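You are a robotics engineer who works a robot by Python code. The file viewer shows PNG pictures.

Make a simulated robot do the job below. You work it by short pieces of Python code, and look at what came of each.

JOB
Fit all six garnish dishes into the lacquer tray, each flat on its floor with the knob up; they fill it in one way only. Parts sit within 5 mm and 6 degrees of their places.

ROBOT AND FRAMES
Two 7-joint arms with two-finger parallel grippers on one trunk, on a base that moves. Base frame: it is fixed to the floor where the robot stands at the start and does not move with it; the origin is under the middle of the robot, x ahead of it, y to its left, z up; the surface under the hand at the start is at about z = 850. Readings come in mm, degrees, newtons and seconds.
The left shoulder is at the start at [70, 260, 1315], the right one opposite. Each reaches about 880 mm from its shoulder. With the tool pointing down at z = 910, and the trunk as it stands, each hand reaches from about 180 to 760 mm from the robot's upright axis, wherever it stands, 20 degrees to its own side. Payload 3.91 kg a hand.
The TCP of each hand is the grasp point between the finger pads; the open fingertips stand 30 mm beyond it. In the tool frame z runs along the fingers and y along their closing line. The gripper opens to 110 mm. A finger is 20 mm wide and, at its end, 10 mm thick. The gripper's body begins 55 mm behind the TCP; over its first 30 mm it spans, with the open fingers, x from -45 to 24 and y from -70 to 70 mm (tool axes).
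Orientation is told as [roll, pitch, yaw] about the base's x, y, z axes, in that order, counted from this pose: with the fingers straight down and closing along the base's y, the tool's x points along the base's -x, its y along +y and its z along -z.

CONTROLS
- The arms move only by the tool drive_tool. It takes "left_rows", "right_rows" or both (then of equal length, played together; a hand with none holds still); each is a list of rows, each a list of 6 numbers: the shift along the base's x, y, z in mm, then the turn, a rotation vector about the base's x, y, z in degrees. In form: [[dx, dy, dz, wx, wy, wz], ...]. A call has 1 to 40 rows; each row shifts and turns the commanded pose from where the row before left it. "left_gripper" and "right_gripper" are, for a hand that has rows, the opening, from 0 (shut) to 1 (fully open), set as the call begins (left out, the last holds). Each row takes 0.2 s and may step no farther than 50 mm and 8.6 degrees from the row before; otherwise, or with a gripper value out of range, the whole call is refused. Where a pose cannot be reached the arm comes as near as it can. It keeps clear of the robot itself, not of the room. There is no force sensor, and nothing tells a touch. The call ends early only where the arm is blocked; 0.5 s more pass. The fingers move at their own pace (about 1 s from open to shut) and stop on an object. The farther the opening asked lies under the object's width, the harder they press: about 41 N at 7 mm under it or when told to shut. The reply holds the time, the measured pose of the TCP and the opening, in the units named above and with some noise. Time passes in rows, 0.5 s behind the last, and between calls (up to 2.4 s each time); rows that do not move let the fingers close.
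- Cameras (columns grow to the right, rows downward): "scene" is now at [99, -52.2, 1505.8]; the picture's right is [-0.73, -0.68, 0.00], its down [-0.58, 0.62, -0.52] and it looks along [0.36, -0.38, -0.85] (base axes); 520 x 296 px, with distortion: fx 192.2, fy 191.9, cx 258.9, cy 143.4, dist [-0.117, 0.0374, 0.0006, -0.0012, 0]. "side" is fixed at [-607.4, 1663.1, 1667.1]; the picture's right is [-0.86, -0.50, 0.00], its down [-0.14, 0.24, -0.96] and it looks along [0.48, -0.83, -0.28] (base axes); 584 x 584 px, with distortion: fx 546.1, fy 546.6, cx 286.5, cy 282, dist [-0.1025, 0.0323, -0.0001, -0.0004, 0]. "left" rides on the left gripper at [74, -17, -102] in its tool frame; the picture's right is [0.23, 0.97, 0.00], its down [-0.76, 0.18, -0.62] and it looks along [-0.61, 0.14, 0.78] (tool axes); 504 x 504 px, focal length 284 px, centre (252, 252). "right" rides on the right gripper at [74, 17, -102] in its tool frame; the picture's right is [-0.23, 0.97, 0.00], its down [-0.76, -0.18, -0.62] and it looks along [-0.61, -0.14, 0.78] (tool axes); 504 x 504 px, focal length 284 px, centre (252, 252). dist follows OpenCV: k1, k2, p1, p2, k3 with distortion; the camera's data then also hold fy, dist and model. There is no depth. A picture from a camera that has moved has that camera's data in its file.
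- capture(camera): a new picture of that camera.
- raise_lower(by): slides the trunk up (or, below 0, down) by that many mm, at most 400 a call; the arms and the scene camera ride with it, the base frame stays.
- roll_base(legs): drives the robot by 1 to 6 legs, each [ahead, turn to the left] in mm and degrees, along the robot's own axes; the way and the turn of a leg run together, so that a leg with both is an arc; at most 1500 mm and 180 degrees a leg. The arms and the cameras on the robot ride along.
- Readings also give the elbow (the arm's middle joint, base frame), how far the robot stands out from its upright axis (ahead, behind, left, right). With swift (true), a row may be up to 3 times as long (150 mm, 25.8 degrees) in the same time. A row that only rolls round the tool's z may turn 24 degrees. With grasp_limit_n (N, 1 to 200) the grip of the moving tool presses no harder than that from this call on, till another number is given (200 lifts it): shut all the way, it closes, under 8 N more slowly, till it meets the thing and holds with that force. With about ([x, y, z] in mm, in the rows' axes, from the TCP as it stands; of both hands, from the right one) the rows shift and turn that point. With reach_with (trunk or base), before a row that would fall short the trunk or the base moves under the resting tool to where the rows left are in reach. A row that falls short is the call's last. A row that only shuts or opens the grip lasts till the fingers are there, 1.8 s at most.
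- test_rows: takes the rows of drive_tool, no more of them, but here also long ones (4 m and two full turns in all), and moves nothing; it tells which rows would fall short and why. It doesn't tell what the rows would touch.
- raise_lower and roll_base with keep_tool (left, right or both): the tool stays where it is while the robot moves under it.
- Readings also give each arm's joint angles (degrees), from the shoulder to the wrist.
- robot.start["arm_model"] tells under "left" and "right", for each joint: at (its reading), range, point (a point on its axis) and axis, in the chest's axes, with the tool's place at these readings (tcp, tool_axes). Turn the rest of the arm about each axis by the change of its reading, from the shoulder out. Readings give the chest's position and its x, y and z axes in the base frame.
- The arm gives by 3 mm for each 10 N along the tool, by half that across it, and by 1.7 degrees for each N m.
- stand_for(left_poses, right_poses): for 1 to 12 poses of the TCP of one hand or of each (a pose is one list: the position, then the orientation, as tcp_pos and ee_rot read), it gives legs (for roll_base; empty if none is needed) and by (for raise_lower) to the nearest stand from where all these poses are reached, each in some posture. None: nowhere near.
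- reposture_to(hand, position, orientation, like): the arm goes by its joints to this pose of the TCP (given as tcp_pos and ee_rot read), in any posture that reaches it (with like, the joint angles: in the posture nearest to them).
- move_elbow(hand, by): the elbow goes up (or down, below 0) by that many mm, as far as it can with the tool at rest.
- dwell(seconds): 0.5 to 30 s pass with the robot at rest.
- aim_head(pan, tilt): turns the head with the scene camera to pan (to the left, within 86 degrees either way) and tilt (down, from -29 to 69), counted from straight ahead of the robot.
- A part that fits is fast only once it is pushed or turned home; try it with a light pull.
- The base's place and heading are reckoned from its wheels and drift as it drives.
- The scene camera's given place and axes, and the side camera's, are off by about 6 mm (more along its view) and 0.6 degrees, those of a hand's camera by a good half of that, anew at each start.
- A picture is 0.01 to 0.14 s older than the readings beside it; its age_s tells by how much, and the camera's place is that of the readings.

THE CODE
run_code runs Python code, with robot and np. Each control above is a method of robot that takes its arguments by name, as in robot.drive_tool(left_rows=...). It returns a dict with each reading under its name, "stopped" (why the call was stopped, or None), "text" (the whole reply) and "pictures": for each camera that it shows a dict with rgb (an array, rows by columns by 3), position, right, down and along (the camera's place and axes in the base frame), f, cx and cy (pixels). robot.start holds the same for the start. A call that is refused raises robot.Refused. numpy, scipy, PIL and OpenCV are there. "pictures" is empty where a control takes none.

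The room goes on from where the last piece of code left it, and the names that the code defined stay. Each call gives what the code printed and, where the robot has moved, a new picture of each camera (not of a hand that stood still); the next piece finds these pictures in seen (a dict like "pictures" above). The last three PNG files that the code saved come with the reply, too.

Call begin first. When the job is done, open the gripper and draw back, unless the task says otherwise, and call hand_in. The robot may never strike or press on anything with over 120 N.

Request:
begin()

```text
The code runs in /workdir/runs/start0.
time: 0.0
left_tcp_pos: [549.4, 433.4, 1162.1]
left_ee_rot: [-0.1, 0.0, 0.1]
left_grip_width: 110.0
left_joint angles: [119.0, 46.1, -119.7, 85.5, -83.7, 20.2, 125.3]
left_elbow: [323.6, 514.5, 1439.8]
right_tcp_pos: [400.8, -391.1, 1197.9]
right_ee_rot: [0.0, 0.0, 0.0]
right_grip_width: 110.0
right_joint angles: [-23.7, 136.6, 22.3, 127.5, -55.2, 26.6, 155.0]
right_elbow: [212.8, -513.0, 1560.1]
trunk travel left (down, up): [-825.0, 115.0]
robot x, y, heading: [-1.7, -1.1, -0.2]
stands out: [603.0, 284.0, 595.0, 593.0]
chest position: [-0.0, 0.1, 1315.4]
chest axes: [[1.0, 0.0, -0.0002], [0.0, 1.0, 0.0], [0.0002, 0.0, 1.0]]
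head pan, tilt: [-47.0, 58.5]
at 0 s; pictures: scene, right, left, side
```

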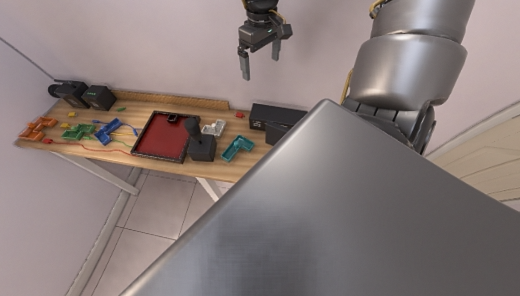

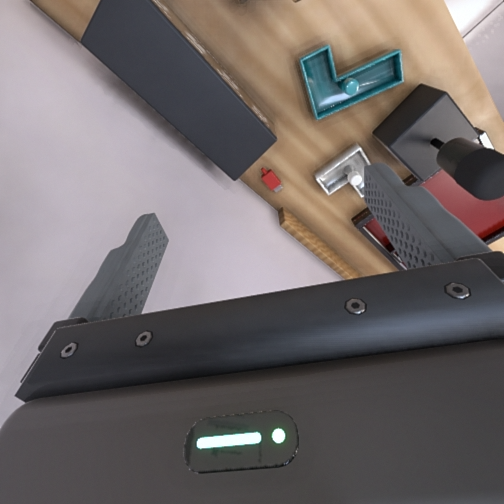

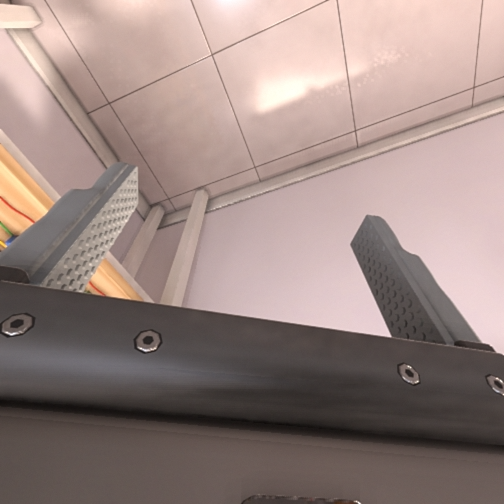

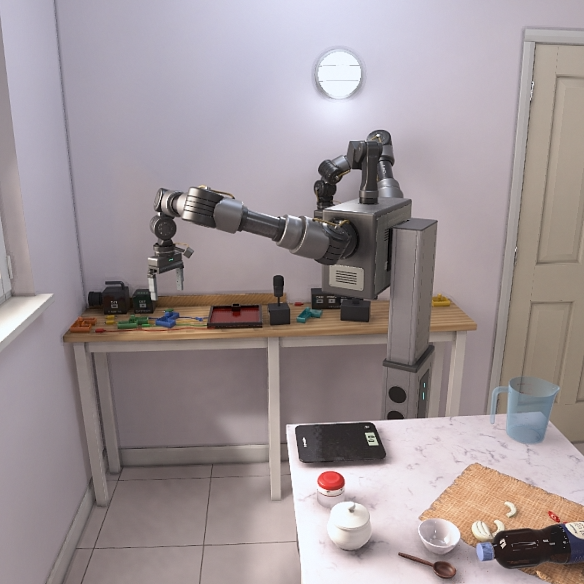

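```python
import numpy as np, cv2, json
from PIL import Image
s=robot.start
for k,v in s.items():
    if k not in('pictures',): print(k, v if k!='text' else '')
for c,p in s['pictures'].items():
    print(c,{k:(v if k!='rgb' else v.shape) for k,v in p.items()})
def save(p,name,scale=2,crop=None):
    im=p['rgb'] if isinstance(p,dict) else p
    if crop: im=im[crop[1]:crop[3],crop[0]:crop[2]]
    im=cv2.resize(np.ascontiguousarray(im),None,fx=scale,fy=scale,interpolation=cv2.INTER_CUBIC)
    Image.fromarray(im).save(name)
save(s['pictures']['scene'],'a.png',4,(0,60,320,220))
save(s['pictures']['side'],'b.png',3,(50,240,480,380))
save(s['pictures']['right'],'c.png',2)
```

```text
stopped None
text 
time 0.0
left_tcp_pos [549.4, 433.4, 1162.1]
left_ee_rot [-0.1, 0.0, 0.1]
left_grip_width 110.0
left_joint angles [119.0, 46.1, -119.7, 85.5, -83.7, 20.2, 125.3]
left_elbow [323.6, 514.5, 1439.8]
right_tcp_pos [400.8, -391.1, 1197.9]
right_ee_rot [0.0, 0.0, 0.0]
right_grip_width 110.0
right_joint angles [-23.7, 136.6, 22.3, 127.5, -55.2, 26.6, 155.0]
right_elbow [212.8, -513.0, 1560.1]
trunk travel left (down, up) [-825.0, 115.0]
robot x, y, heading [-1.7, -1.1, -0.2]
stands out [603.0, 284.0, 595.0, 593.0]
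chest position [-0.0, 0.1, 1315.4]
chest axes [[1.0, 0.0, -0.0002], [0.0, 1.0, 0.0], [0.0002, 0.0, 1.0]]
head pan, tilt [-47.0, 58.5]
arm_model {'left': {'at': [118.99, 46.12, -119.73, 85.53, -83.65, 20.19, 125.35], 'range': [[-66.0, 170.0], [-23.0, 147.0], [-147.0, 147.0], [2.0, 144.0], [-84.0, 84.0], [-115.0, 115.0], [-172.0, 172.0]], 'point': [[69.8, 187.8, 0.1], [69.8, 260.1, 0.1], [138.6, 342.0, 38.2], [323.6, 514.2, 123.2], [533.7, 411.8, 109.9], [549.2, 433.6, 37.1], [549.2, 433.6, -17.9]], 'axis': [[0.0, -1.0, 0.0], [-0.4848, 0.0, 0.8746], [-0.6062, -0.7208, -0.3361], [0.1084, 0.3437, -0.9328], [-0.543, -0.7655, -0.3452], [-0.8156, 0.5786, -0.0001], [-0.0001, 0.0, 1.0]], 'slides': [False, False, False, False, False, False, False], 'tcp': [549.2, 433.6, -152.9], 'tool_axes': [[-1.0, 0.0, -0.0001], [0.0, 1.0, 0.0], [0.0001, 0.0, -1.0]]}, 'right': {'at': [-23.67, 136.58, 22.28, 127.47, -55.23, 26.56, 155.02], 'range': [[-66.0, 170.0], [-23.0, 147.0], [-147.0, 147.0], [2.0, 144.0], [-84.0, 84.0], [-115.0, 115.0], [-172.0, 172.0]], 'point': [[69.8, -187.8, 0.1], [69.8, -260.2, 0.1], [102.9, -338.2, 75.6], [209.6, -511.7, 247.7], [369.0, -375.7, 143.2], [400.4, -390.3, 73.9], [400.4, -390.3, 18.9]], 'axis': [[0.0, -1.0, 0.0], [-0.9159, 0.0, 0.4013], [0.2915, -0.6873, 0.6653], [-0.0921, 0.6721, 0.7347], [0.8106, -0.3779, 0.4473], [0.4226, 0.9063, 0.0001], [0.0002, 0.0, -1.0]], 'slides': [False, False, False, False, False, False, False], 'tcp': [400.4, -390.3, -116.1], 'tool_axes': [[-1.0, 0.0003, -0.0002], [0.0003, 1.0, 0.0], [0.0002, 0.0, -1.0]]}}
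scene {'position': array([  99. ,  -52.2, 1505.8]), 'right': array([-7.310e-01, -6.824e-01,  1.000e-04]), 'down': array([-0.5817,  0.6229, -0.5231]), 'along': array([ 0.3569, -0.3824, -0.8523]), 'f': 192.2, 'cx': 258.9, 'cy': 143.4, 'fy': 191.9, 'dist': array([-0.117 ,  0.0374,  0.0006, -0.0012,  0.    ]), 'model': 'radial', 'age_s': 0.11, 'rgb': (296, 520, 3)}
right {'position': array([ 326.8, -372.8, 1300.7]), 'right': array([0.2287, 0.9735, 0.0024]), 'down': array([ 0.7601, -0.1801,  0.6244]), 'along': array([ 0.6083, -0.1409, -0.7811]), 'f': 283.6, 'cx': 252.0, 'cy': 252.0, 'age_s': 0.112, 'rgb': (504, 504, 3)}
left {'position': array([ 473.9,  415.1, 1262.5]), 'right': array([-0.2272,  0.9738, -0.0011]), 'down': array([0.761 , 0.1783, 0.6238]), 'along': array([ 0.6076,  0.141 , -0.7817]), 'f': 283.6, 'cx': 252.0, 'cy': 252.0, 'age_s': 0.108, 'rgb': (504, 504, 3)}
side {'position': array([-607.4, 1663.1, 1667.1]), 'right': array([-0.8643, -0.503 ,  0.    ]), 'down': array([-0.142 ,  0.244 , -0.9593]), 'along': array([ 0.4825, -0.8292, -0.2823]), 'f': 546.1, 'cx': 286.5, 'cy': 282.0, 'fy': 546.6, 'dist': array([-1.025e-01,  3.230e-02, -1.000e-04, -4.000e-04,  0.000e+00]), 'model': 'radial', 'age_s': 0.086, 'rgb': (584, 584, 3)}
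at 0 s; pictures: a.png, b.png, c.png
```

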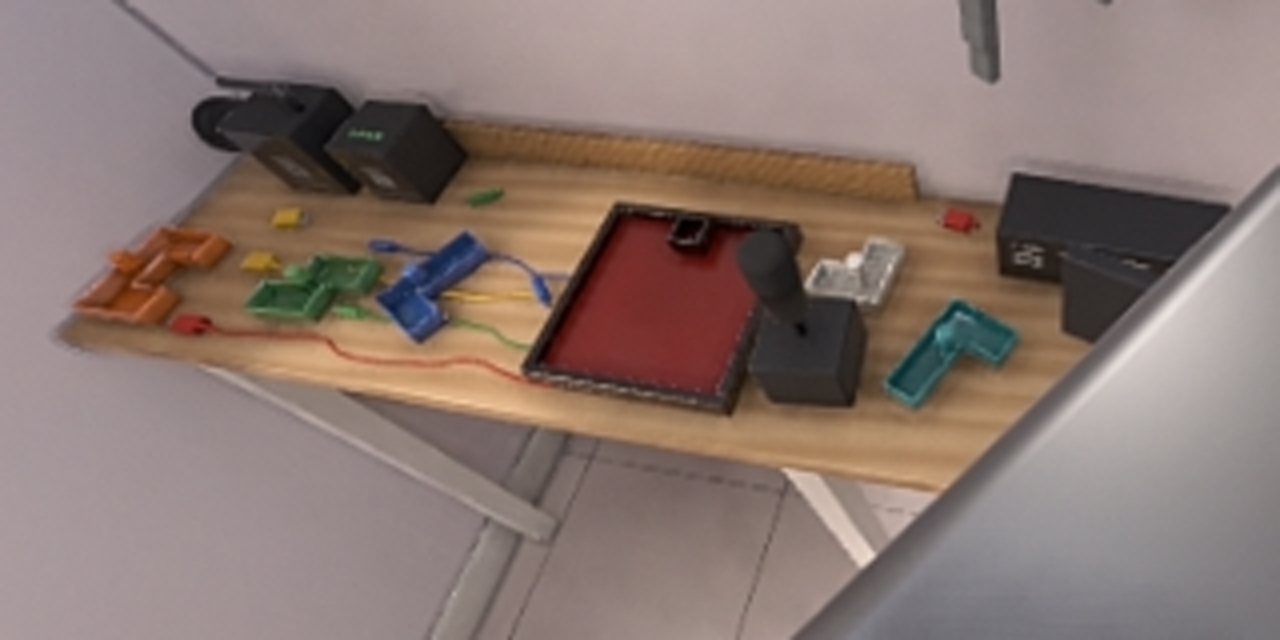

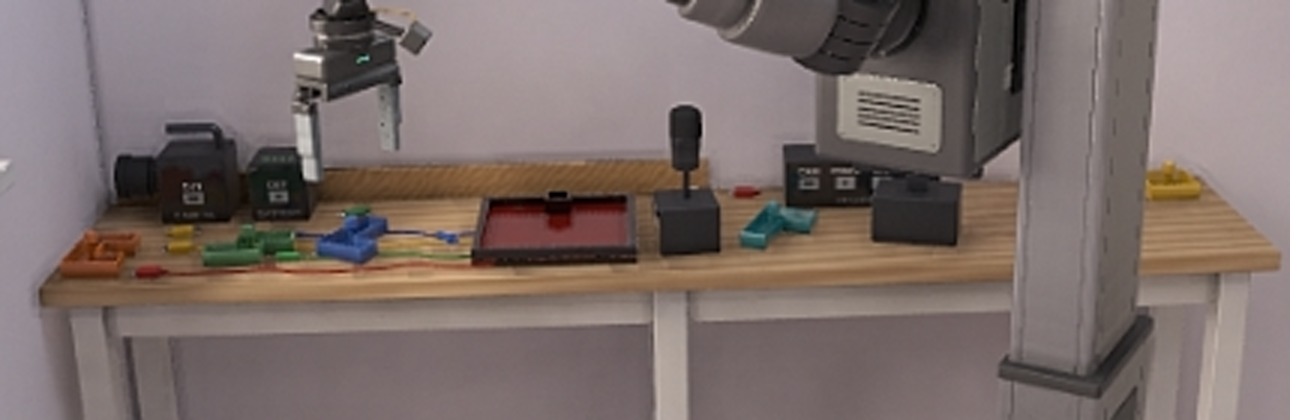

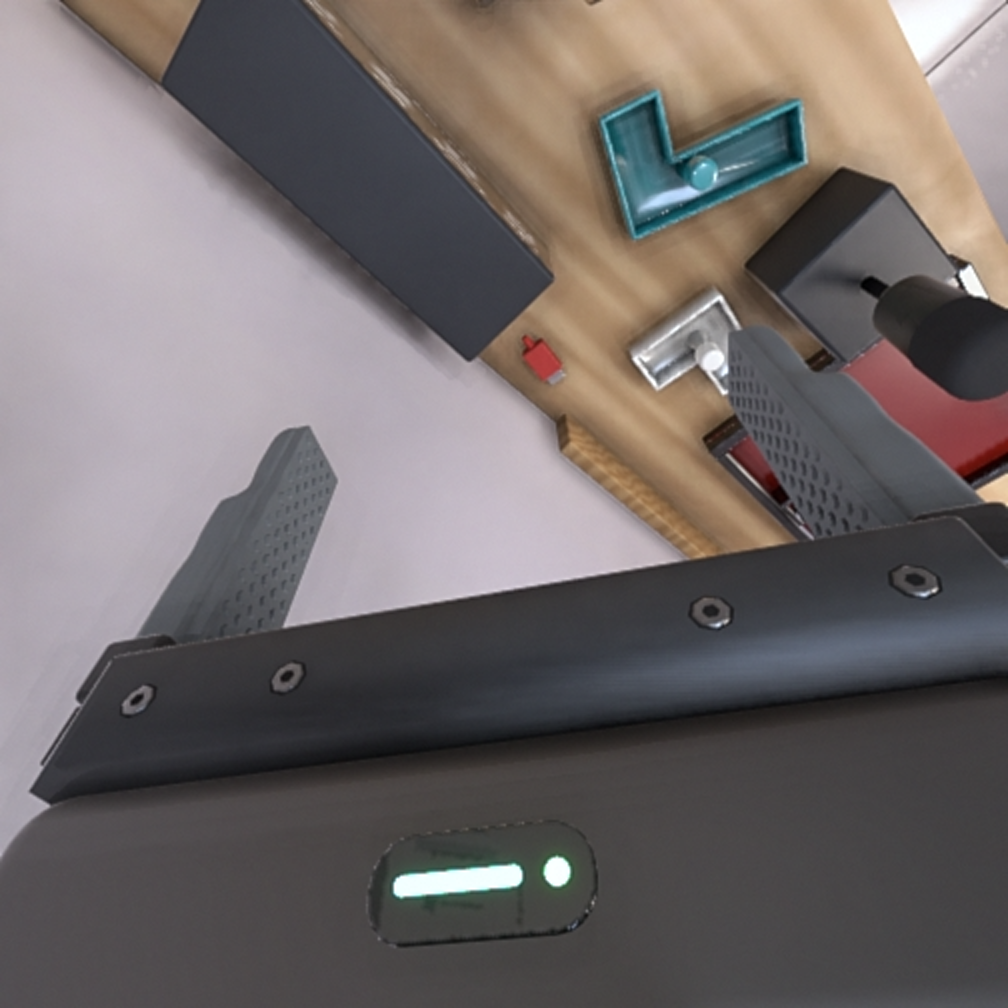

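```python
def ray(p,u,v):
    u=np.atleast_1d(np.asarray(u,float)); v=np.atleast_1d(np.asarray(v,float))
    fx=p['f']; fy=p.get('fy',fx)
    if p.get('dist') is not None:
        K=np.array([[fx,0,p['cx']],[0,fy,p['cy']],[0,0,1]])
        n=cv2.undistortPointsIter(np.stack([u,v],-1)[:,None,:],K,np.asarray(p['dist'],float),None,None,(3,100,1e-9))[:,0,:]
    else:
        n=np.stack([(u-p['cx'])/fx,(v-p['cy'])/fy],-1)
    d=n[:,:1]*np.asarray(p['right'])+n[:,1:]*np.asarray(p['down'])+np.asarray(p['along'])
    return d/np.linalg.norm(d,axis=1,keepdims=True)
def bp(p,u,v,z):
    d=ray(p,u,v); o=np.asarray(p['position'],float)
    r=o+d*((z-o[2])/d[:,2:3])
    return r[0] if len(r)==1 else r
def proj(p,P):
    P=np.atleast_2d(np.asarray(P,float))-np.asarray(p['position'])
    x=P@np.asarray(p['right']);y=P@np.asarray(p['down']);z=P@np.asarray(p['along'])
    x=x/z;y=y/z
    if p.get('dist') is not None:
        k1,k2,p1,p2,k3=p['dist']; r2=x*x+y*y; k=1+k1*r2+k2*r2*r2+k3*r2**3
        x,y=x*k+2*p1*x*y+p2*(r2+2*x*x), y*k+p1*(r2+2*y*y)+2*p2*x*y
    return np.stack([x*p['f']+p['cx'],y*p.get('fy',p['f'])+p['cy']],-1)
def tri(obs):
    A=np.zeros((3,3));b=np.zeros(3)
    for p,u,v in obs:
        d=ray(p,u,v)[0];M=np.eye(3)-np.outer(d,d);A+=M;b+=M@np.asarray(p['position'])
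    X=np.linalg.solve(A,b)
    return X,[np.round(proj(p,X)[0]-[u,v],1) for p,u,v in obs]
np.set_printoptions(precision=1,suppress=True,linewidth=160)
sc=s['pictures']['scene']; sd=s['pictures']['side']; rr=s['pictures']['right']
for n,(u,v) in dict(orange=(150,275),green=(310,290),blue=(430,285),white=(855,275),teal=(950,345),trayNL=(522,372),trayNR=(730,400),trayFL=(615,205),trayFR=(800,225),edgeL=(55,335),edgeR=(945,485),backL=(245,155),backR=(1000,205),joy=(805,400)).items():
    print(n,bp(sc,u/4,v/4+60,855))
for n,(u,v) in dict(yellow=(1170,188),teal=(780,230),edgeL=(40,290),edgeR=(1280,253),backR=(1205,172),backL=(110,207)).items():
    print(n,bp(sd,u/3+50,v/3+240,855))
print(tri([(sc,950/4,338/4+60),(rr,351,86)]))
print(tri([(sc,853/4,258/4+60),(rr,355,178)]))
```

```text
orange [1169.   290.7  855. ]
green [1005.2  168.   855. ]
blue [903.5  65.6 855. ]
white [ 559.3 -267.7  855. ]
teal [ 424.2 -277.   855. ]
trayNL [719.3  42.5 855. ]
trayNR [534.7 -89.5 855. ]
trayFL [ 844.6 -141.1  855. ]
trayFR [ 657.5 -269.9  855. ]
edgeL [1145.7  379.5  855. ]
edgeR [ 322.4 -173.4  855. ]
backL [1301.5  152.3  855. ]
backR [ 515.1 -440.   855. ]
joy [ 481.3 -140.1  855. ]
yellow [ -16.4 -788.1  855. ]
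teal [ 425.  -313.7  855. ]
edgeL [1161.1  390.9  855. ]
edgeR [-229.7 -579.6  855. ]
backR [ -44.5 -897.8  855. ]
backL [1349.2  113.3  855. ]
(array([ 410.4, -266.8,  897.8]), [array([-0.5, -0.2]), array([-0.9, -1.5])])
(array([ 536.4, -262.9,  906.6]), [array([0.7, 0.5]), array([1., 2.])])
at 0 s; pictures: none, as the robot has not moved
```

```python
ims=[]
heads=[]
for pan,tilt in [(0,45),(-20,45),(-86,35),(60,35)]:
    r=robot.aim_head(pan=pan,tilt=tilt)
    p=r['pictures'].get('scene') or robot.capture(camera='scene')['pictures']['scene']
    heads.append(p); ims.append(p['rgb'])
print(r['text'])
save(np.vstack([np.hstack(ims[:2]),np.hstack(ims[2:])]),'a.png',1.6)
for z in (750,850,900):
    print(z,bp(sd,288,424,z),bp(sd,584,411,z),bp(sd,300,584,z))
print('floor',bp(sd,276,500,0),bp(sd,100,503,0),bp(sd,113,470,0),bp(sd,50,570,0))
```

```text
time: 7.2
left_tcp_pos: [549.4, 433.4, 1162.1]
left_ee_rot: [-0.1, 0.0, 0.1]
left_grip_width: 110.0
left_joint angles: [119.0, 46.1, -119.7, 85.5, -83.6, 20.2, 125.3]
left_elbow: [323.6, 514.5, 1439.8]
right_tcp_pos: [400.8, -391.1, 1197.9]
right_ee_rot: [0.0, 0.0, 0.0]
right_grip_width: 110.0
right_joint angles: [-23.7, 136.6, 22.3, 127.5, -55.2, 26.6, 155.0]
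right_elbow: [212.8, -513.0, 1560.1]
trunk travel left (down, up): [-825.0, 115.0]
robot x, y, heading: [-1.7, -1.1, -0.2]
stands out: [603.0, 284.0, 595.0, 593.0]
chest position: [-0.0, 0.1, 1315.4]
chest axes: [[1.0, 0.0, -0.0002], [0.0, 1.0, 0.0], [0.0002, 0.0, 1.0]]
head pan, tilt: [60.0, 35.0]
750 [154.4 344.4 750. ] [-678.6 -206.1  750. ] [-187.5  885.1  750. ]
850 [ 71.3 488.2 850. ] [-670.8   -2.3  850. ] [-233.3  969.9  850. ]
900 [ 29.8 560.1 900. ] [-666.9   99.6  900. ] [-256.2 1012.3  900. ]
floor [ 489.9 -126.5    0. ] [1171.7  313.9    0. ] [1311.6  102.1    0. ] [1028.1  702.6    0. ]
at 7 s; pictures: scene, side, a.png
```

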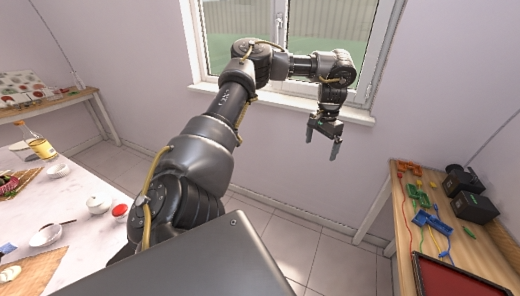

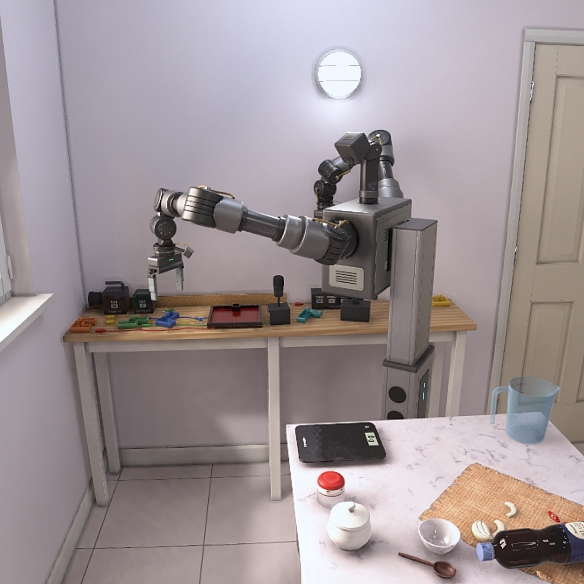

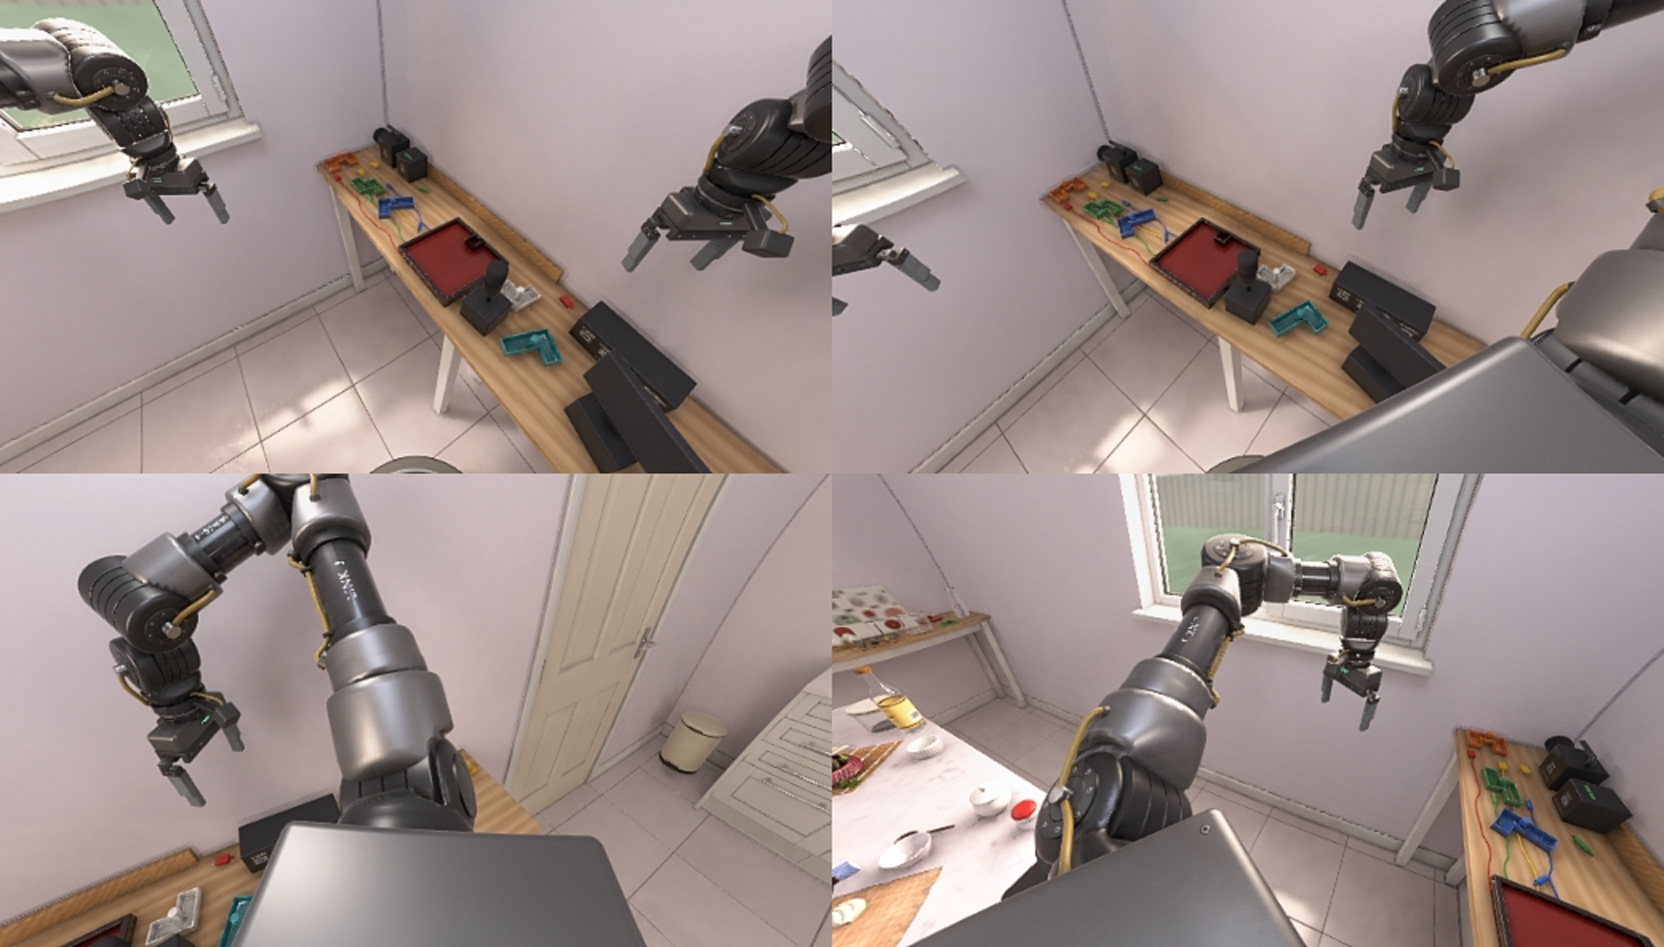

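```python
from scipy.spatial.transform import Rotation as Rot
AM=s['arm_model']
R0=np.diag([-1.,1,-1])
def rpy2R(r): return Rot.from_euler('xyz',r,degrees=True).as_matrix()@R0
def R2rpy(R): return Rot.from_matrix(R@R0.T).as_euler('xyz',degrees=True)
def fk(hand,q):
    m=AM[hand]; R=np.eye(3); t=np.zeros(3); pts=[];axs=[]
    for i in range(7):
        p=np.array(m['point'][i]);a=np.array(m['axis'][i]);a=a/np.linalg.norm(a)
        pts.append(R@p+t);axs.append(R@a)
        Ri=Rot.from_rotvec(a*np.radians(q[i]-m['at'][i])).as_matrix()
        t=R@(p-Ri@p)+t; R=R@Ri
    return np.array(pts),np.array(axs),R@np.array(m['tcp'])+t,R@np.array(m['tool_axes']).T
ST=dict(s)
LOG=[]
def upd(r):
    for k,v in r.items():
        if k not in('pictures',): ST[k]=v
    return r
TH=np.radians(34.3)
EU=np.array([np.cos(TH),np.sin(TH),0]); EN=np.array([np.sin(TH),-np.cos(TH),0])
def un(P):
    P=np.asarray(P,float); return np.stack([P@EU,P@EN,P[...,2]],-1)
def xy(u,n,z): return u*EU+n*EN+np.array([0,0,z])
def links(hand):
    pts,axs,t,R=fk(hand,ST[hand+'_joint angles'])
    C=np.array(ST['chest axes']).T; c=np.array(ST['chest position'])
    return np.vstack([pts,t])@C.T+c
def show(hands=('left','right')):
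    print('t',ST['time'],'base',ST['robot x, y, heading'],'un',un(list(ST['robot x, y, heading'][:2])+[0])[:2],'out',ST['stands out'],'chest z',ST['chest position'][2],'stopped',ST['stopped'])
    for h in hands:
        L=un(links(h))
        print(h,'tcp',ST[h+'_tcp_pos'],'un',un(ST[h+'_tcp_pos']),'rot',ST[h+'_ee_rot'],'w',ST[h+'_grip_width'],'q',ST[h+'_joint angles'],'\n    elbow un',un(ST[h+'_elbow']),'wrist un',L[4])
def mkrows(hand,pos,rpy,step=40,rstep=7,n=None):
    p0=np.array(ST[hand+'_tcp_pos']);Ra=rpy2R(ST[hand+'_ee_rot'])
    d=np.zeros(3) if pos is None else np.asarray(pos,float)-p0
    w=np.zeros(3) if rpy is None else Rot.from_matrix(rpy2R(rpy)@Ra.T).as_rotvec(degrees=True)
    if n is None: n=int(max(1,np.ceil(np.linalg.norm(d)/step),np.ceil(np.linalg.norm(w)/rstep)))
    return [list(map(float,np.r_[d,w]/n))]*n
def mv(hand,pos=None,rpy=None,step=40,rstep=7,grip=None,**kw):
    rows=mkrows(hand,pos,rpy,step,rstep)
    while rows:
        a={hand+'_rows':rows[:40]}; rows=rows[40:]
        if grip is not None: a[hand+'_gripper']=grip
        r=upd(robot.drive_tool(**a,**kw))
        if r['stopped']: print('STOPPED',r['stopped']); break
    return r
r=mv('right',[380,-300,1198],[0,0,0]); show(); print(r['text']); print(r['pictures'].keys())
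r=mv('right',[370,-200,1198],[0,0,0]); show()
```

```text
t 8.3 base [-1.7, -1.1, -0.2] un [-2. -0.] out [602.0, 284.0, 597.0, 533.0] chest z 1315.4 stopped None
left tcp [549.2, 434.9, 1161.5] un [ 698.8  -49.8 1161.5] rot [-0.2, 0.0, 0.1] w 110.0 q [118.9, 46.1, -119.8, 85.5, -83.6, 20.2, 125.3] 
    elbow un [ 557.3 -242.7 1439.8] wrist un [ 673.9  -40.7 1424. ]
right tcp [381.3, -309.6, 1198.3] un [ 140.5  470.6 1198.3] rot [-0.3, 0.0, -0.1] w 110.0 q [-25.3, 146.7, 26.8, 135.7, -44.4, 24.5, 172.8] 
    elbow un [ -64.5  505.9 1594.4] wrist un [ 116.5  449.8 1459. ]
time: 8.3
left_tcp_pos: [549.2, 434.9, 1161.5]
left_ee_rot: [-0.2, 0.0, 0.1]
left_grip_width: 110.0
left_joint angles: [118.9, 46.1, -119.8, 85.5, -83.6, 20.2, 125.3]
left_elbow: [323.6, 514.5, 1439.8]
right_tcp_pos: [381.3, -309.6, 1198.3]
right_ee_rot: [-0.3, 0.0, -0.1]
right_grip_width: 110.0
right_joint angles: [-25.3, 146.7, 26.8, 135.7, -44.4, 24.5, 172.8]
right_elbow: [231.8, -454.3, 1594.4]
right hand out of reach, approached as far as the arm can: row 3 (row 3: joint 2, 7 at its end (1 is at the shoulder); short by 12.0 mm and 0.0 degrees)
right joints allow a turn about the tool's z of: [0.0, -340.0]
trunk travel left (down, up): [-825.0, 115.0]
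robot x, y, heading: [-1.7, -1.1, -0.2]
stands out: [602.0, 284.0, 597.0, 533.0]
chest position: [-0.1, 1.3, 1315.4]
chest axes: [[1.0, 0.0001, 0.0005], [-0.0001, 1.0, -0.0014], [-0.0005, 0.0014, 1.0]]
head pan, tilt: [60.0, 35.0]
dict_keys([])
t 9.0 base [-1.7, -1.1, -0.2] un [-2. -0.] out [603.0, 284.0, 595.0, 535.0] chest z 1314.6 stopped None
left tcp [549.2, 433.9, 1162.2] un [ 698.2  -49.  1162.2] rot [-0.1, 0.0, 0.1] w 110.0 q [118.9, 46.1, -119.7, 85.5, -83.6, 20.2, 125.3] 
    elbow un [ 557.3 -242.7 1439.8] wrist un [ 672.7  -39.1 1423.9]
right tcp [382.1, -310.5, 1199.2] un [ 140.7  471.8 1199.2] rot [0.1, 0.0, 0.6] w 110.0 q [-25.3, 146.7, 26.9, 135.7, -44.3, 24.6, 172.4] 
    elbow un [ -64.5  505.9 1594.4] wrist un [ 115.4  451.  1457.7]
at 9 s; pictures: scene, right, side
```

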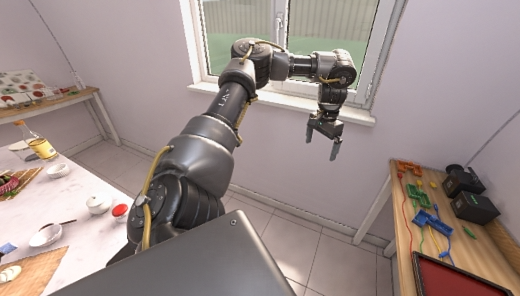

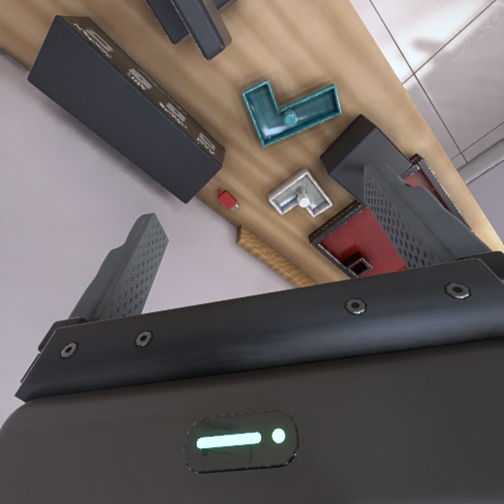

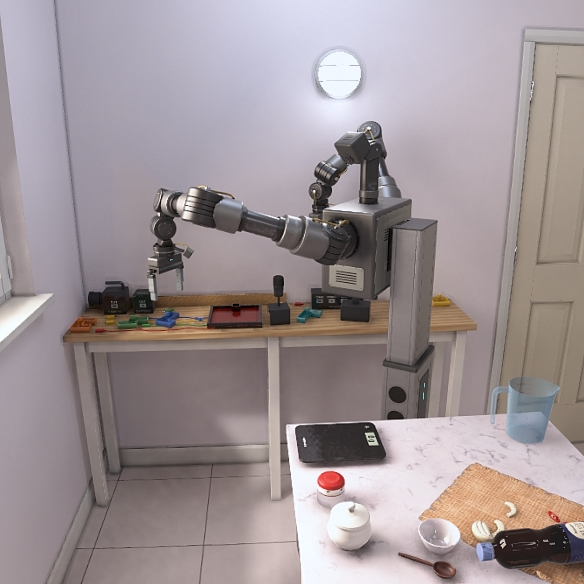

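```python
import time
from scipy.optimize import least_squares
def rotm(a,th):
    K=np.array([[0,-a[2],a[1]],[a[2],0,-a[0]],[-a[1],a[0],0]]); return np.eye(3)+np.sin(th)*K+(1-np.cos(th))*K@K
MP={h:(np.array(AM[h]['point']),np.array(AM[h]['axis'])/np.linalg.norm(AM[h]['axis'],axis=1,keepdims=True),np.array(AM[h]['at']),np.array(AM[h]['tcp']),np.array(AM[h]['tool_axes']).T,np.array(AM[h]['range'])) for h in AM}
def fk(hand,q):
    P,A,at,tc,Ta,_=MP[hand]; R=np.eye(3); t=np.zeros(3); pts=np.zeros((7,3));axs=np.zeros((7,3))
    for i in range(7):
        pts[i]=R@P[i]+t;axs[i]=R@A[i]
        Ri=rotm(A[i],np.radians(q[i]-at[i]))
        t=R@(P[i]-Ri@P[i])+t; R=R@Ri
    return pts,axs,R@tc+t,R@Ta
def ik(hand,p,R,q0,it=60,center=0.0):
    rg=MP[hand][5]; q=np.array(q0,float); mid=rg.mean(1); hw=(rg[:,1]-rg[:,0])/2
    for k in range(it):
        pts,axs,t,Rc=fk(hand,q)
        e=np.r_[(p-t),200*Rot.from_matrix(R@Rc.T).as_rotvec()]
        J=np.vstack([np.cross(axs,t-pts).T,200*axs.T])
        if np.linalg.norm(e)<0.3 and (center==0 or k>it-10): break
        free=np.ones(7,bool)
        for _ in range(3):
            Jf=J*free; Jp=Jf.T@np.linalg.inv(Jf@Jf.T+25*np.eye(6))
            dq=np.degrees(Jp@e)
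            if center and k<it-12:
                g=-center*((q-mid)/hw)**5*20*free; dq+=(np.eye(7)-Jp@Jf)@g
            dq*=min(1,20/max(1e-9,np.abs(dq).max()))
            bad=((q<=rg[:,0])&(dq<0))|((q>=rg[:,1])&(dq>0))
            if not (bad&free).any(): break
            free&=~bad
        q=np.clip(q+dq,rg[:,0],rg[:,1])
    pts,axs,t,Rc=fk(hand,q)
    e=np.r_[(p-t),200*Rot.from_matrix(R@Rc.T).as_rotvec()]
    return q,np.linalg.norm(e),np.minimum(q-rg[:,0],rg[:,1]-q).min(),pts
rng=np.random.default_rng(0)
def iks(hand,p,rpy,N=14):
    rg=MP[hand][5]; out=[]
    for i in range(N):
        q,e,m,pts=ik(hand,np.array(p,float),rpy2R(rpy),rng.uniform(rg[:,0],rg[:,1]),center=1)
        if e<1.5 and not any(np.abs(q-o[0]).max()<12 for o in out): out.append((q,m,pts))
    return sorted(out,key=lambda o:-o[1])
t0=time.time()
for p in ([480,-200,-400],[480,0,-400],[480,-260,-250],[100,-500,-400],[600,-450,-400],[300,-200,-300]):
    print(p)
    for q,m,pts in iks('right',p,[0,0,0],20)[:5]: print('   ',q,round(m),pts[3],pts[4])
print(time.time()-t0)
```

```text
[480, -200, -400]
    [  81.7   27.9 -105.6  101.6  -72.2  -11.   163. ] 9 [ 413.3 -410.7  -58.5] [ 494.2 -204.4 -134. ]
[480, 0, -400]
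    [  78.6   -1.  -100.8   81.   -77.8   -9.6  172. ] 0 [ 439.  -223.3  -80. ] [ 492.8   -1.8 -133.6]
[480, -260, -250]
    [ 107.    36.7 -113.4  114.6  -72.6    7.   166.2] 6 [ 379.8 -463.4   82.1] [ 470.9 -257.8   16.9]
    [-65.  147.   52.9 115.4 -60.9   9.4 168. ] 0 [ 377.5 -445.5  122.8] [ 467.6 -257.4   16.4]
[100, -500, -400]
    [137.4  69.4 125.  136.3  10.7 -30.6  96.3] 8 [ 157.  -623.2   68.8] [ 104.3 -539.2 -143.3]
    [ -0.3 105.  -80.2 136.3 -10.7 -30.6  98.1] 8 [  75.4 -633.5   68.8] [ 105.5 -539.1 -143.3]
    [ 99.2  54.2 133.3 136.6  46.4 -29.8  93.5] 7 [ 273.4 -580.4   11.6] [ 102.4 -538.4 -142.8]
[600, -450, -400]
    [  80.4   38.8 -102.2   54.4  -70.8    4.3  107.1] 13 [ 378.1 -473.7  -58.8] [ 598.3 -444.5 -132.7]
    [  79.3   -0.3   99.3   51.4   76.    -2.6 -141.7] 8 [ 440.7 -288.9  -75.2] [ 602.8 -447.8 -132.6]
    [  36.8   13.7    8.7   68.9   17.6 -108.4  -32. ] 7 [ 314.2 -354.2 -274.8] [ 537.7 -411.  -234.5]
[300, -200, -300]
4.287912130355835
at 9 s; pictures: none, as the robot has not moved
```

```python
def ik5(hand,p,q0,it=50,center=1.0):
    rg=MP[hand][5].copy(); rg[6]=[-1e4,1e4]; q=np.array(q0,float); mid=rg.mean(1); hw=(rg[:,1]-rg[:,0])/2
    for k in range(it):
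        pts,axs,t,Rc=fk(hand,q)
        z=Rc[:,2]; e=np.r_[(p-t),200*(np.array([0,0,-1.])-z)]
        J=np.vstack([np.cross(axs,t-pts).T,200*np.cross(axs,z).T])
        free=np.ones(7,bool); free[6]=False
        for _ in range(3):
            Jf=J*free; Jp=Jf.T@np.linalg.inv(Jf@Jf.T+25*np.eye(6))
            dq=np.degrees(Jp@e)
            if center and k<it-8:
                d=np.minimum(q-rg[:,0],rg[:,1]-q); w=np.exp(-(d-d.min())/5)
                g=-center*np.sign(q-mid)*w*(6 if k<it-20 else 2)*free; dq+=(np.eye(7)-Jp@Jf)@g
            dq*=min(1,25/max(1e-9,np.abs(dq).max()))
            bad=((q<=rg[:,0])&(dq<0))|((q>=rg[:,1])&(dq>0))
            if not (bad&free).any(): break
            free&=~bad
        q=np.clip(q+dq,rg[:,0],rg[:,1])
    pts,axs,t,Rc=fk(hand,q)
    e=np.r_[(p-t),200*(np.array([0,0,-1.])-Rc[:,2])]
    return q,np.linalg.norm(e),np.minimum(q-rg[:,0],rg[:,1]-q).min(),pts
fams={'A':[82,28,-105,100,-72,-11,0],'B':[-10,110,-20,120,-30,0,0],'C':[100,30,110,100,60,0,0]}
t0=time.time()
for z in (-500,-380,-250):
  for f,q0 in fams.items():
    print('z',z,f,' y=',list(range(200,-901,-100)))
    for x in range(700,99,-100):
        row=[]
        for y in range(200,-901,-100):
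            if np.hypot(x-70,y+260)>680: row.append('   .'); continue
            q,e,m,pts=ik5('right',np.array([x,y,z]),q0,it=36)
            row.append('%4d'%m if e<2 else '   .')
        print('%4d'%x,''.join(row))
print(time.time()-t0)
```

```text
z -500 A  y= [200, 100, 0, -100, -200, -300, -400, -500, -600, -700, -800, -900]
 700    .   .   .   .   .   .   .   .   .   .   .   .
 600    .   .   0  20  26  28  28  22   .   .   .   .
 500    .   0  16  26  27  28  30  31  31   .   .   .
 400    .   5  18  25  26  28  30  33  35  35   .   .
 300    .   4  15  21  22  22  27  37  40  41  30   .
 200    .   0   7  14  11  11  16  26  41  54  50   .
 100    0   .   .   0   .   6  11  22  36  50  48   .
z -500 B  y= [200, 100, 0, -100, -200, -300, -400, -500, -600, -700, -800, -900]
 700    .   .   .   .   .   .   .   .   .   .   .   .
 600    .   .   .   .   .   .   .   .   .   .   .   .
 500    .   .   .   .   .   .   .   .   .   .   .   .
 400    .   .   .   .   .   .   .   .   .   .   .   .
 300    .   .   .   .   .   .   .   .  27  27  28   .
 200    .   .   .   .   .   .  16  27  41  53  46   .
 100    .   .   .   .   .   .  11  22  36  53  59   .
z -500 C  y= [200, 100, 0, -100, -200, -300, -400, -500, -600, -700, -800, -900]
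 700    .   .   .   .   .   .   .   .   .   .   .   .
 600    .   .   0   .   2  10  22   9   .   .   .   .
 500    .   .   .   .   .   4  14  26  23   .   .   .
 400    .   .   .   .   .   2  13  24  24  20   .   .
 300    .   .   .   .   .   2  14  21  22  21   .   .
 200    .   .   .   .   .   4  13  15  17  18  14   .
 100    .   .   .   .   .   .   0   7  11  13  11   .
z -380 A  y= [200, 100, 0, -100, -200, -300, -400, -500, -600, -700, -800, -900]
 700    .   .   .   .   0   1   .   .   .   .   .   .
 600    .   .  10  23  23  23  23  22   6   .   .   .
 500    .   3  18  25  24  23  23  22  22  21   .   .
 400    .   5  17  24  21  21  21  20  20  21  10   .
 300    .   1  12  11   3   2   9  18  18  19  22   .
 200    .   .   1   .   .   .   .   9  27  31  27  13
 100    .   .   .   .   .   .   .   4  22  34  41  31
z -380 B  y= [200, 100, 0, -100, -200, -300, -400, -500, -600, -700, -800, -900]
 700    .   .   .   .   .   .   .   .   .   .   .   .
 600    .   .   .   .   .   .   .   .   .   .   .   .
 500    .   .   .   .   .   .   .   .   .   .   .   .
 400    .   .   .   .   .   .   0   5   7   1   .   .
 300    .   .   .   .   .   .   1  15  36  34   4   .
 200    .   .   .   .   .   .   .  10  26  41  46   .
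 100    .   .   .   .   .   .   .   5  21  35  41  29
z -380 C  y= [200, 100, 0, -100, -200, -300, -400, -500, -600, -700, -800, -900]
 700    .   .   .   .   0   0   .   .   .   .   .   .
 600    .   .   .   .   0   7  17  22   0   .   .   .
 500    .   .   .   .   .   3  13  24  24  14   .   .
 400    .   .   .   .   .   2  13  24  25  24   .   .
 300    .   .   .   .   .   3   9  21  25  25  21   .
 200    .   .   .   .   .   .   .   9  25  26  23   .
 100    .   .   .   .   .   .   .   4  22  31  29   0
z -250 A  y= [200, 100, 0, -100, -200, -300, -400, -500, -600, -700, -800, -900]
 700    .   .   .   .   9  10   .   .   .   .   .   .
 600    .   .  12  22  21  19  17  14   8   .   .   .
 500    .   5  19  25  23  19  16  13  10   9   .   .
 400    .   6  19  18  11  11  13   7   3   4   0   .
 300    .   2  14   0   .   .   .  11  17  16  24   .
 200    .   .   0   .   .   .   .   0  18  20  11  30
 100    .   .   .   .   .   .   .   .  12  21  29  41
z -250 B  y= [200, 100, 0, -100, -200, -300, -400, -500, -600, -700, -800, -900]
 700    .   .   .   .   .   .   .   .   .   .   .   .
 600    .   .   .   .   .   .   0   2   0   .   .   .
 500    .   .   .   .   .   2   9  14  14   6   .   .
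 400    .   .   .   .   .   6  16  25  28  28  11   .
 300    .   .   .   .   .   .   .  11  28  31  33   .
 200    .   .   .   .   .   .   .   0  17  27  32  32
 100    .   .   .   .   .   .   .   .  12  18  26  40
z -250 C  y= [200, 100, 0, -100, -200, -300, -400, -500, -600, -700, -800, -900]
 700    .   .   .   .   9  11   0   .   .   .   .   .
 600    .   .   .   .   .   6  16  21  14   .   .   .
 500    .   .   .   .   .   2  12  24  25  21   .   .
 400    .   .   .   .   .   1  13  25  29  29  19   .
 300    .   .   .   .   .   .   .  11  27  34  31   .
 200    .   .   .   .   .   .   .   0  17  38  38  28
 100    .   .   .   .   .   .   .   .  12  34  33  18
8.577945709228516
at 9 s; pictures: none, as the robot has not moved
```

```python
h60=heads[3]
save(h60,'a.png',5,(0,120,180,296))
save(sd,'b.png',3,(270,380,584,584))
ims=[];H2=[]
for pan,tilt in [(0,69),(86,50)]:
    r=robot.aim_head(pan=pan,tilt=tilt); upd(r)
    p=robot.capture(camera='scene')['pictures']['scene']
    H2.append(p); ims.append(p['rgb'])
save(np.vstack(ims),'c.png',2)
```

```text
at 13 s; pictures: scene, side, a.png, b.png, c.png
```

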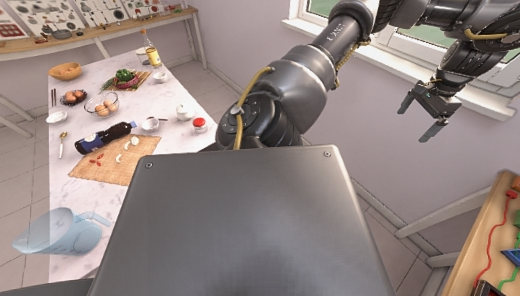

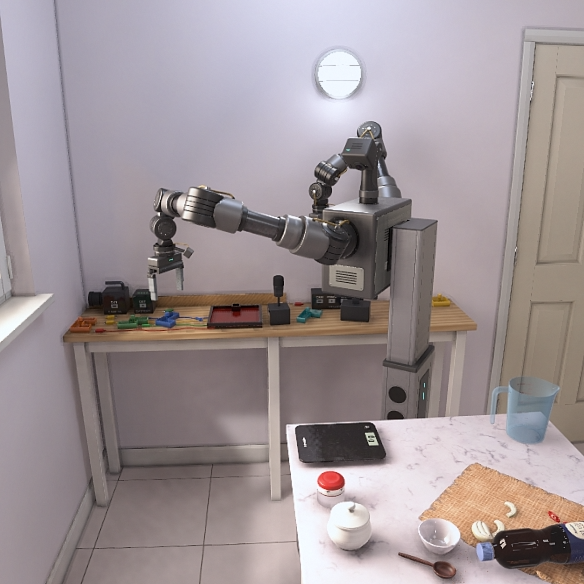

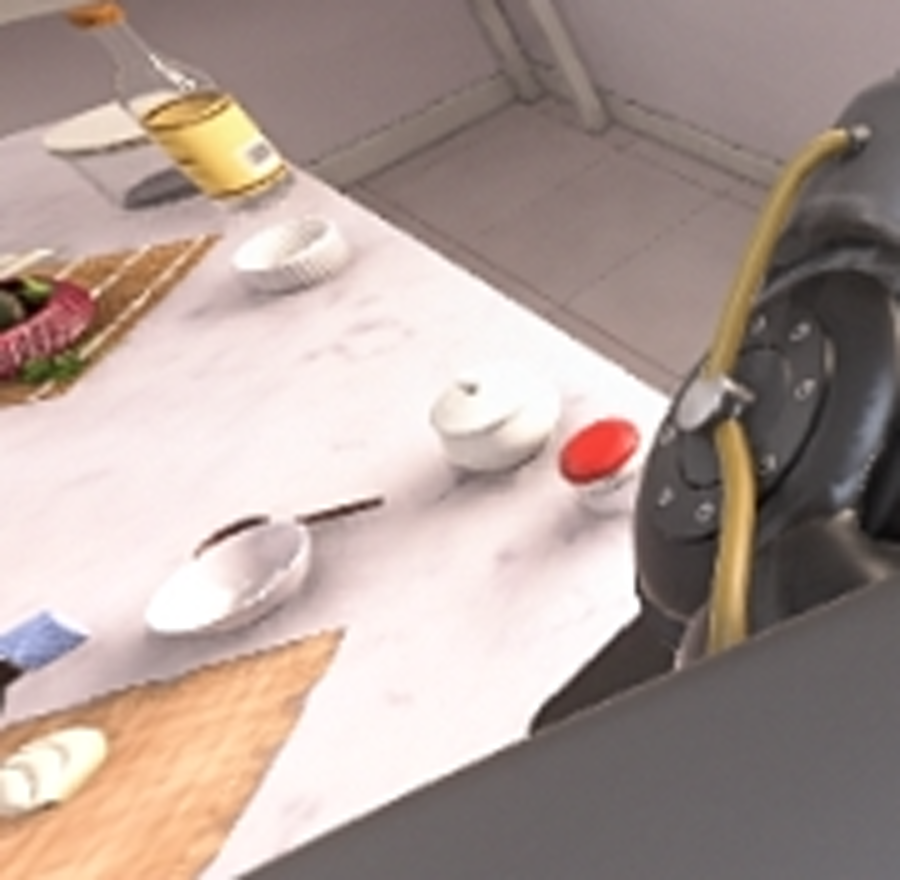

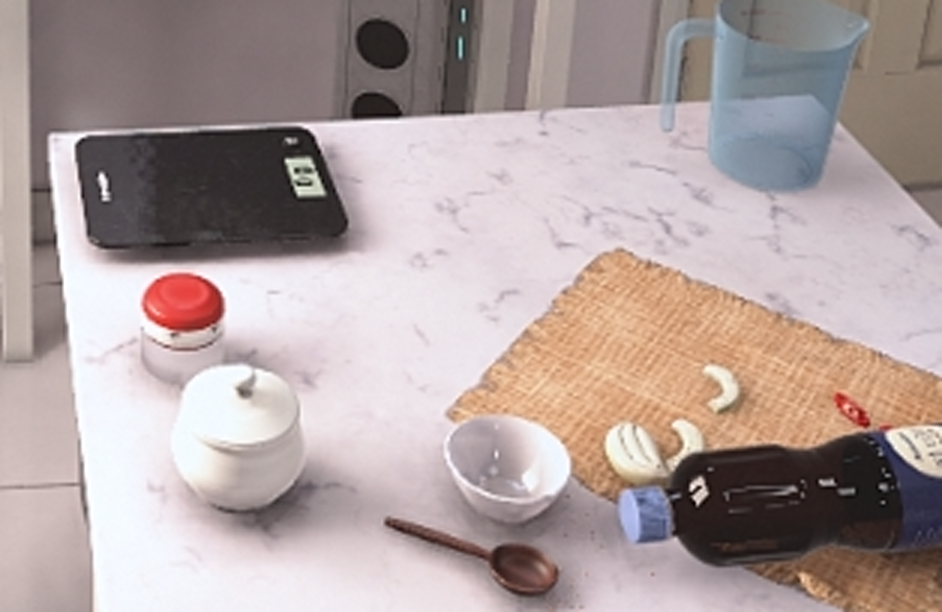

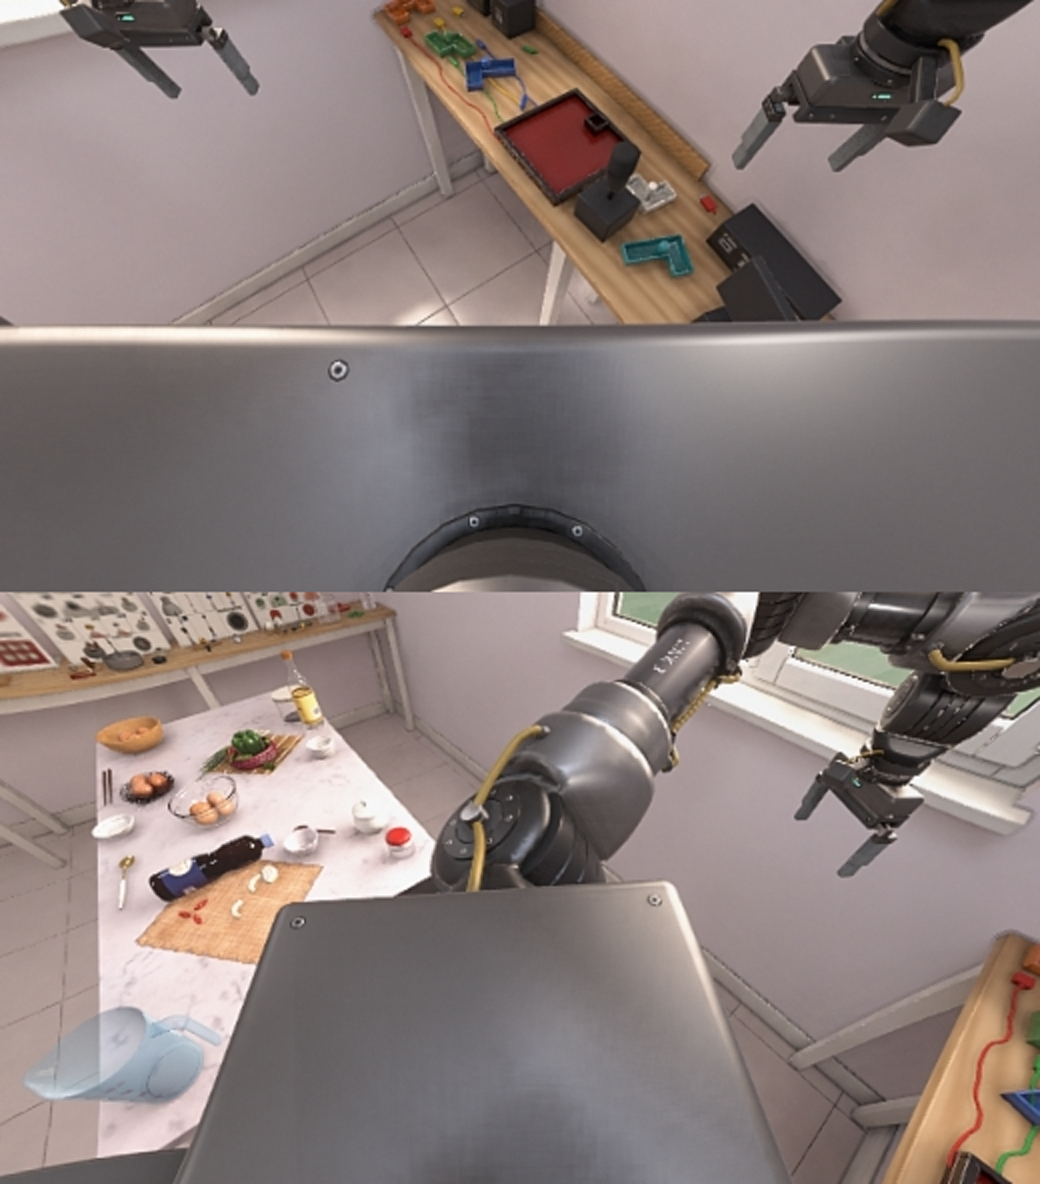

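```python
X,e=tri([(h60,343/5,631/5+120),(sd,447/3+270,413/3+380),(H2[1],161,137)]);print('mat corner',X,un(X),e)
X2,e=tri([(h60,383/5,501/5+120),(sd,386/3+270,521/3+380)]);print('spoon',X2,un(X2),e)
zt=X[2]
for u,v in [(50,133),(830,98),(93,611),(941,233)]: print(un(bp(sd,u/3+270,v/3+380,zt)))
print('jug top',un(tri([(H2[1],12,244),(sd,868/3+270,26/3+380)])[0]))
h0=heads[0]
print('bench from head')
for u,v in [(317,165),(455,330),(563,473),(565,275),(830,470),(375,148)]: print(un(bp(h0,u/1.6,v/1.6,850)))
print('floor/wall'); 
for u,v in [(113,470),(200,466),(490,418),(50,570),(80,515)]: print(un(bp(sd,u,v,0)))
for u,v in [(0,472),(200,375),(345,303),(400,275),(372,470),(415,455),(460,470)]: print(un(bp(h0,u/1.6,v/1.6,0)),bp(h0,u/1.6,v/1.6,300))
print('sill',un(tri([(h0,262/1.6,125/1.6),(sd,53,294),(h60,(1432-832)/1.6,(662-474)/1.6)])[0]))
print('joystick top',un(tri([(h0,497/1.6,265/1.6),(sd,278.5,276),(sc,765/4,245/4+60)])[0]))
save(h0,'a.png',4,(180,60,520,296))
save(heads[1],'b.png',4,(110,70,450,296))
```

```text
mat corner [-364.6  701.6  859. ] [  94.2 -785.   859. ] [array([-3.8,  1.4]), array([-4.9,  0.6]), array([-0.2,  0.4])]
spoon [-361.6  819.2  857.3] [ 162.9 -880.5  857.3] [array([-2.9,  1.4]), array([-4.8,  0.3])]
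[ 339.  -379.6  859. ]
[-426.5 -387.2  859. ]
[ 352.9 -940.7  859. ]
[-404.4 -614.5  859. ]
jug top [-360.4 -513.8  998.5]
bench from head
[1186.9  339.   850. ]
[335.9 345.4 850. ]
[  0.2 327.  850. ]
[284.5 699.8 850. ]
[-253.   728.5  850. ]
[1167.6  593.2  850. ]
floor/wall
[1141.   654.8    0. ]
[704.4 668.5   0. ]
[-968.9 1003.8    0. ]
[1245.2   -1.1    0. ]
[1215.  321.   -0.]
[ 1166.  -1213.5     0. ] [ 251.1 1332.9  300. ]
[1120.9 -526.7    0. ] [532.  856.8 300. ]
[1099.5  271.7    0. ] [879.2 317.4 300. ]
[1091.1  638.2    0. ] [1039.5   70.4  300. ]
[318.6  10.1   0. ] [242.7 137.5 300. ]
[264.9 185.4   0. ] [286.4  -3.1 300. ]
[115.9 306.1   0. ] [ 242.1 -150.6  300. ]
sill [1142.8  170.2 1093.4]
joystick top [ 314.1  413.8 1062.7]
at 13 s; pictures: a.png, b.png
```

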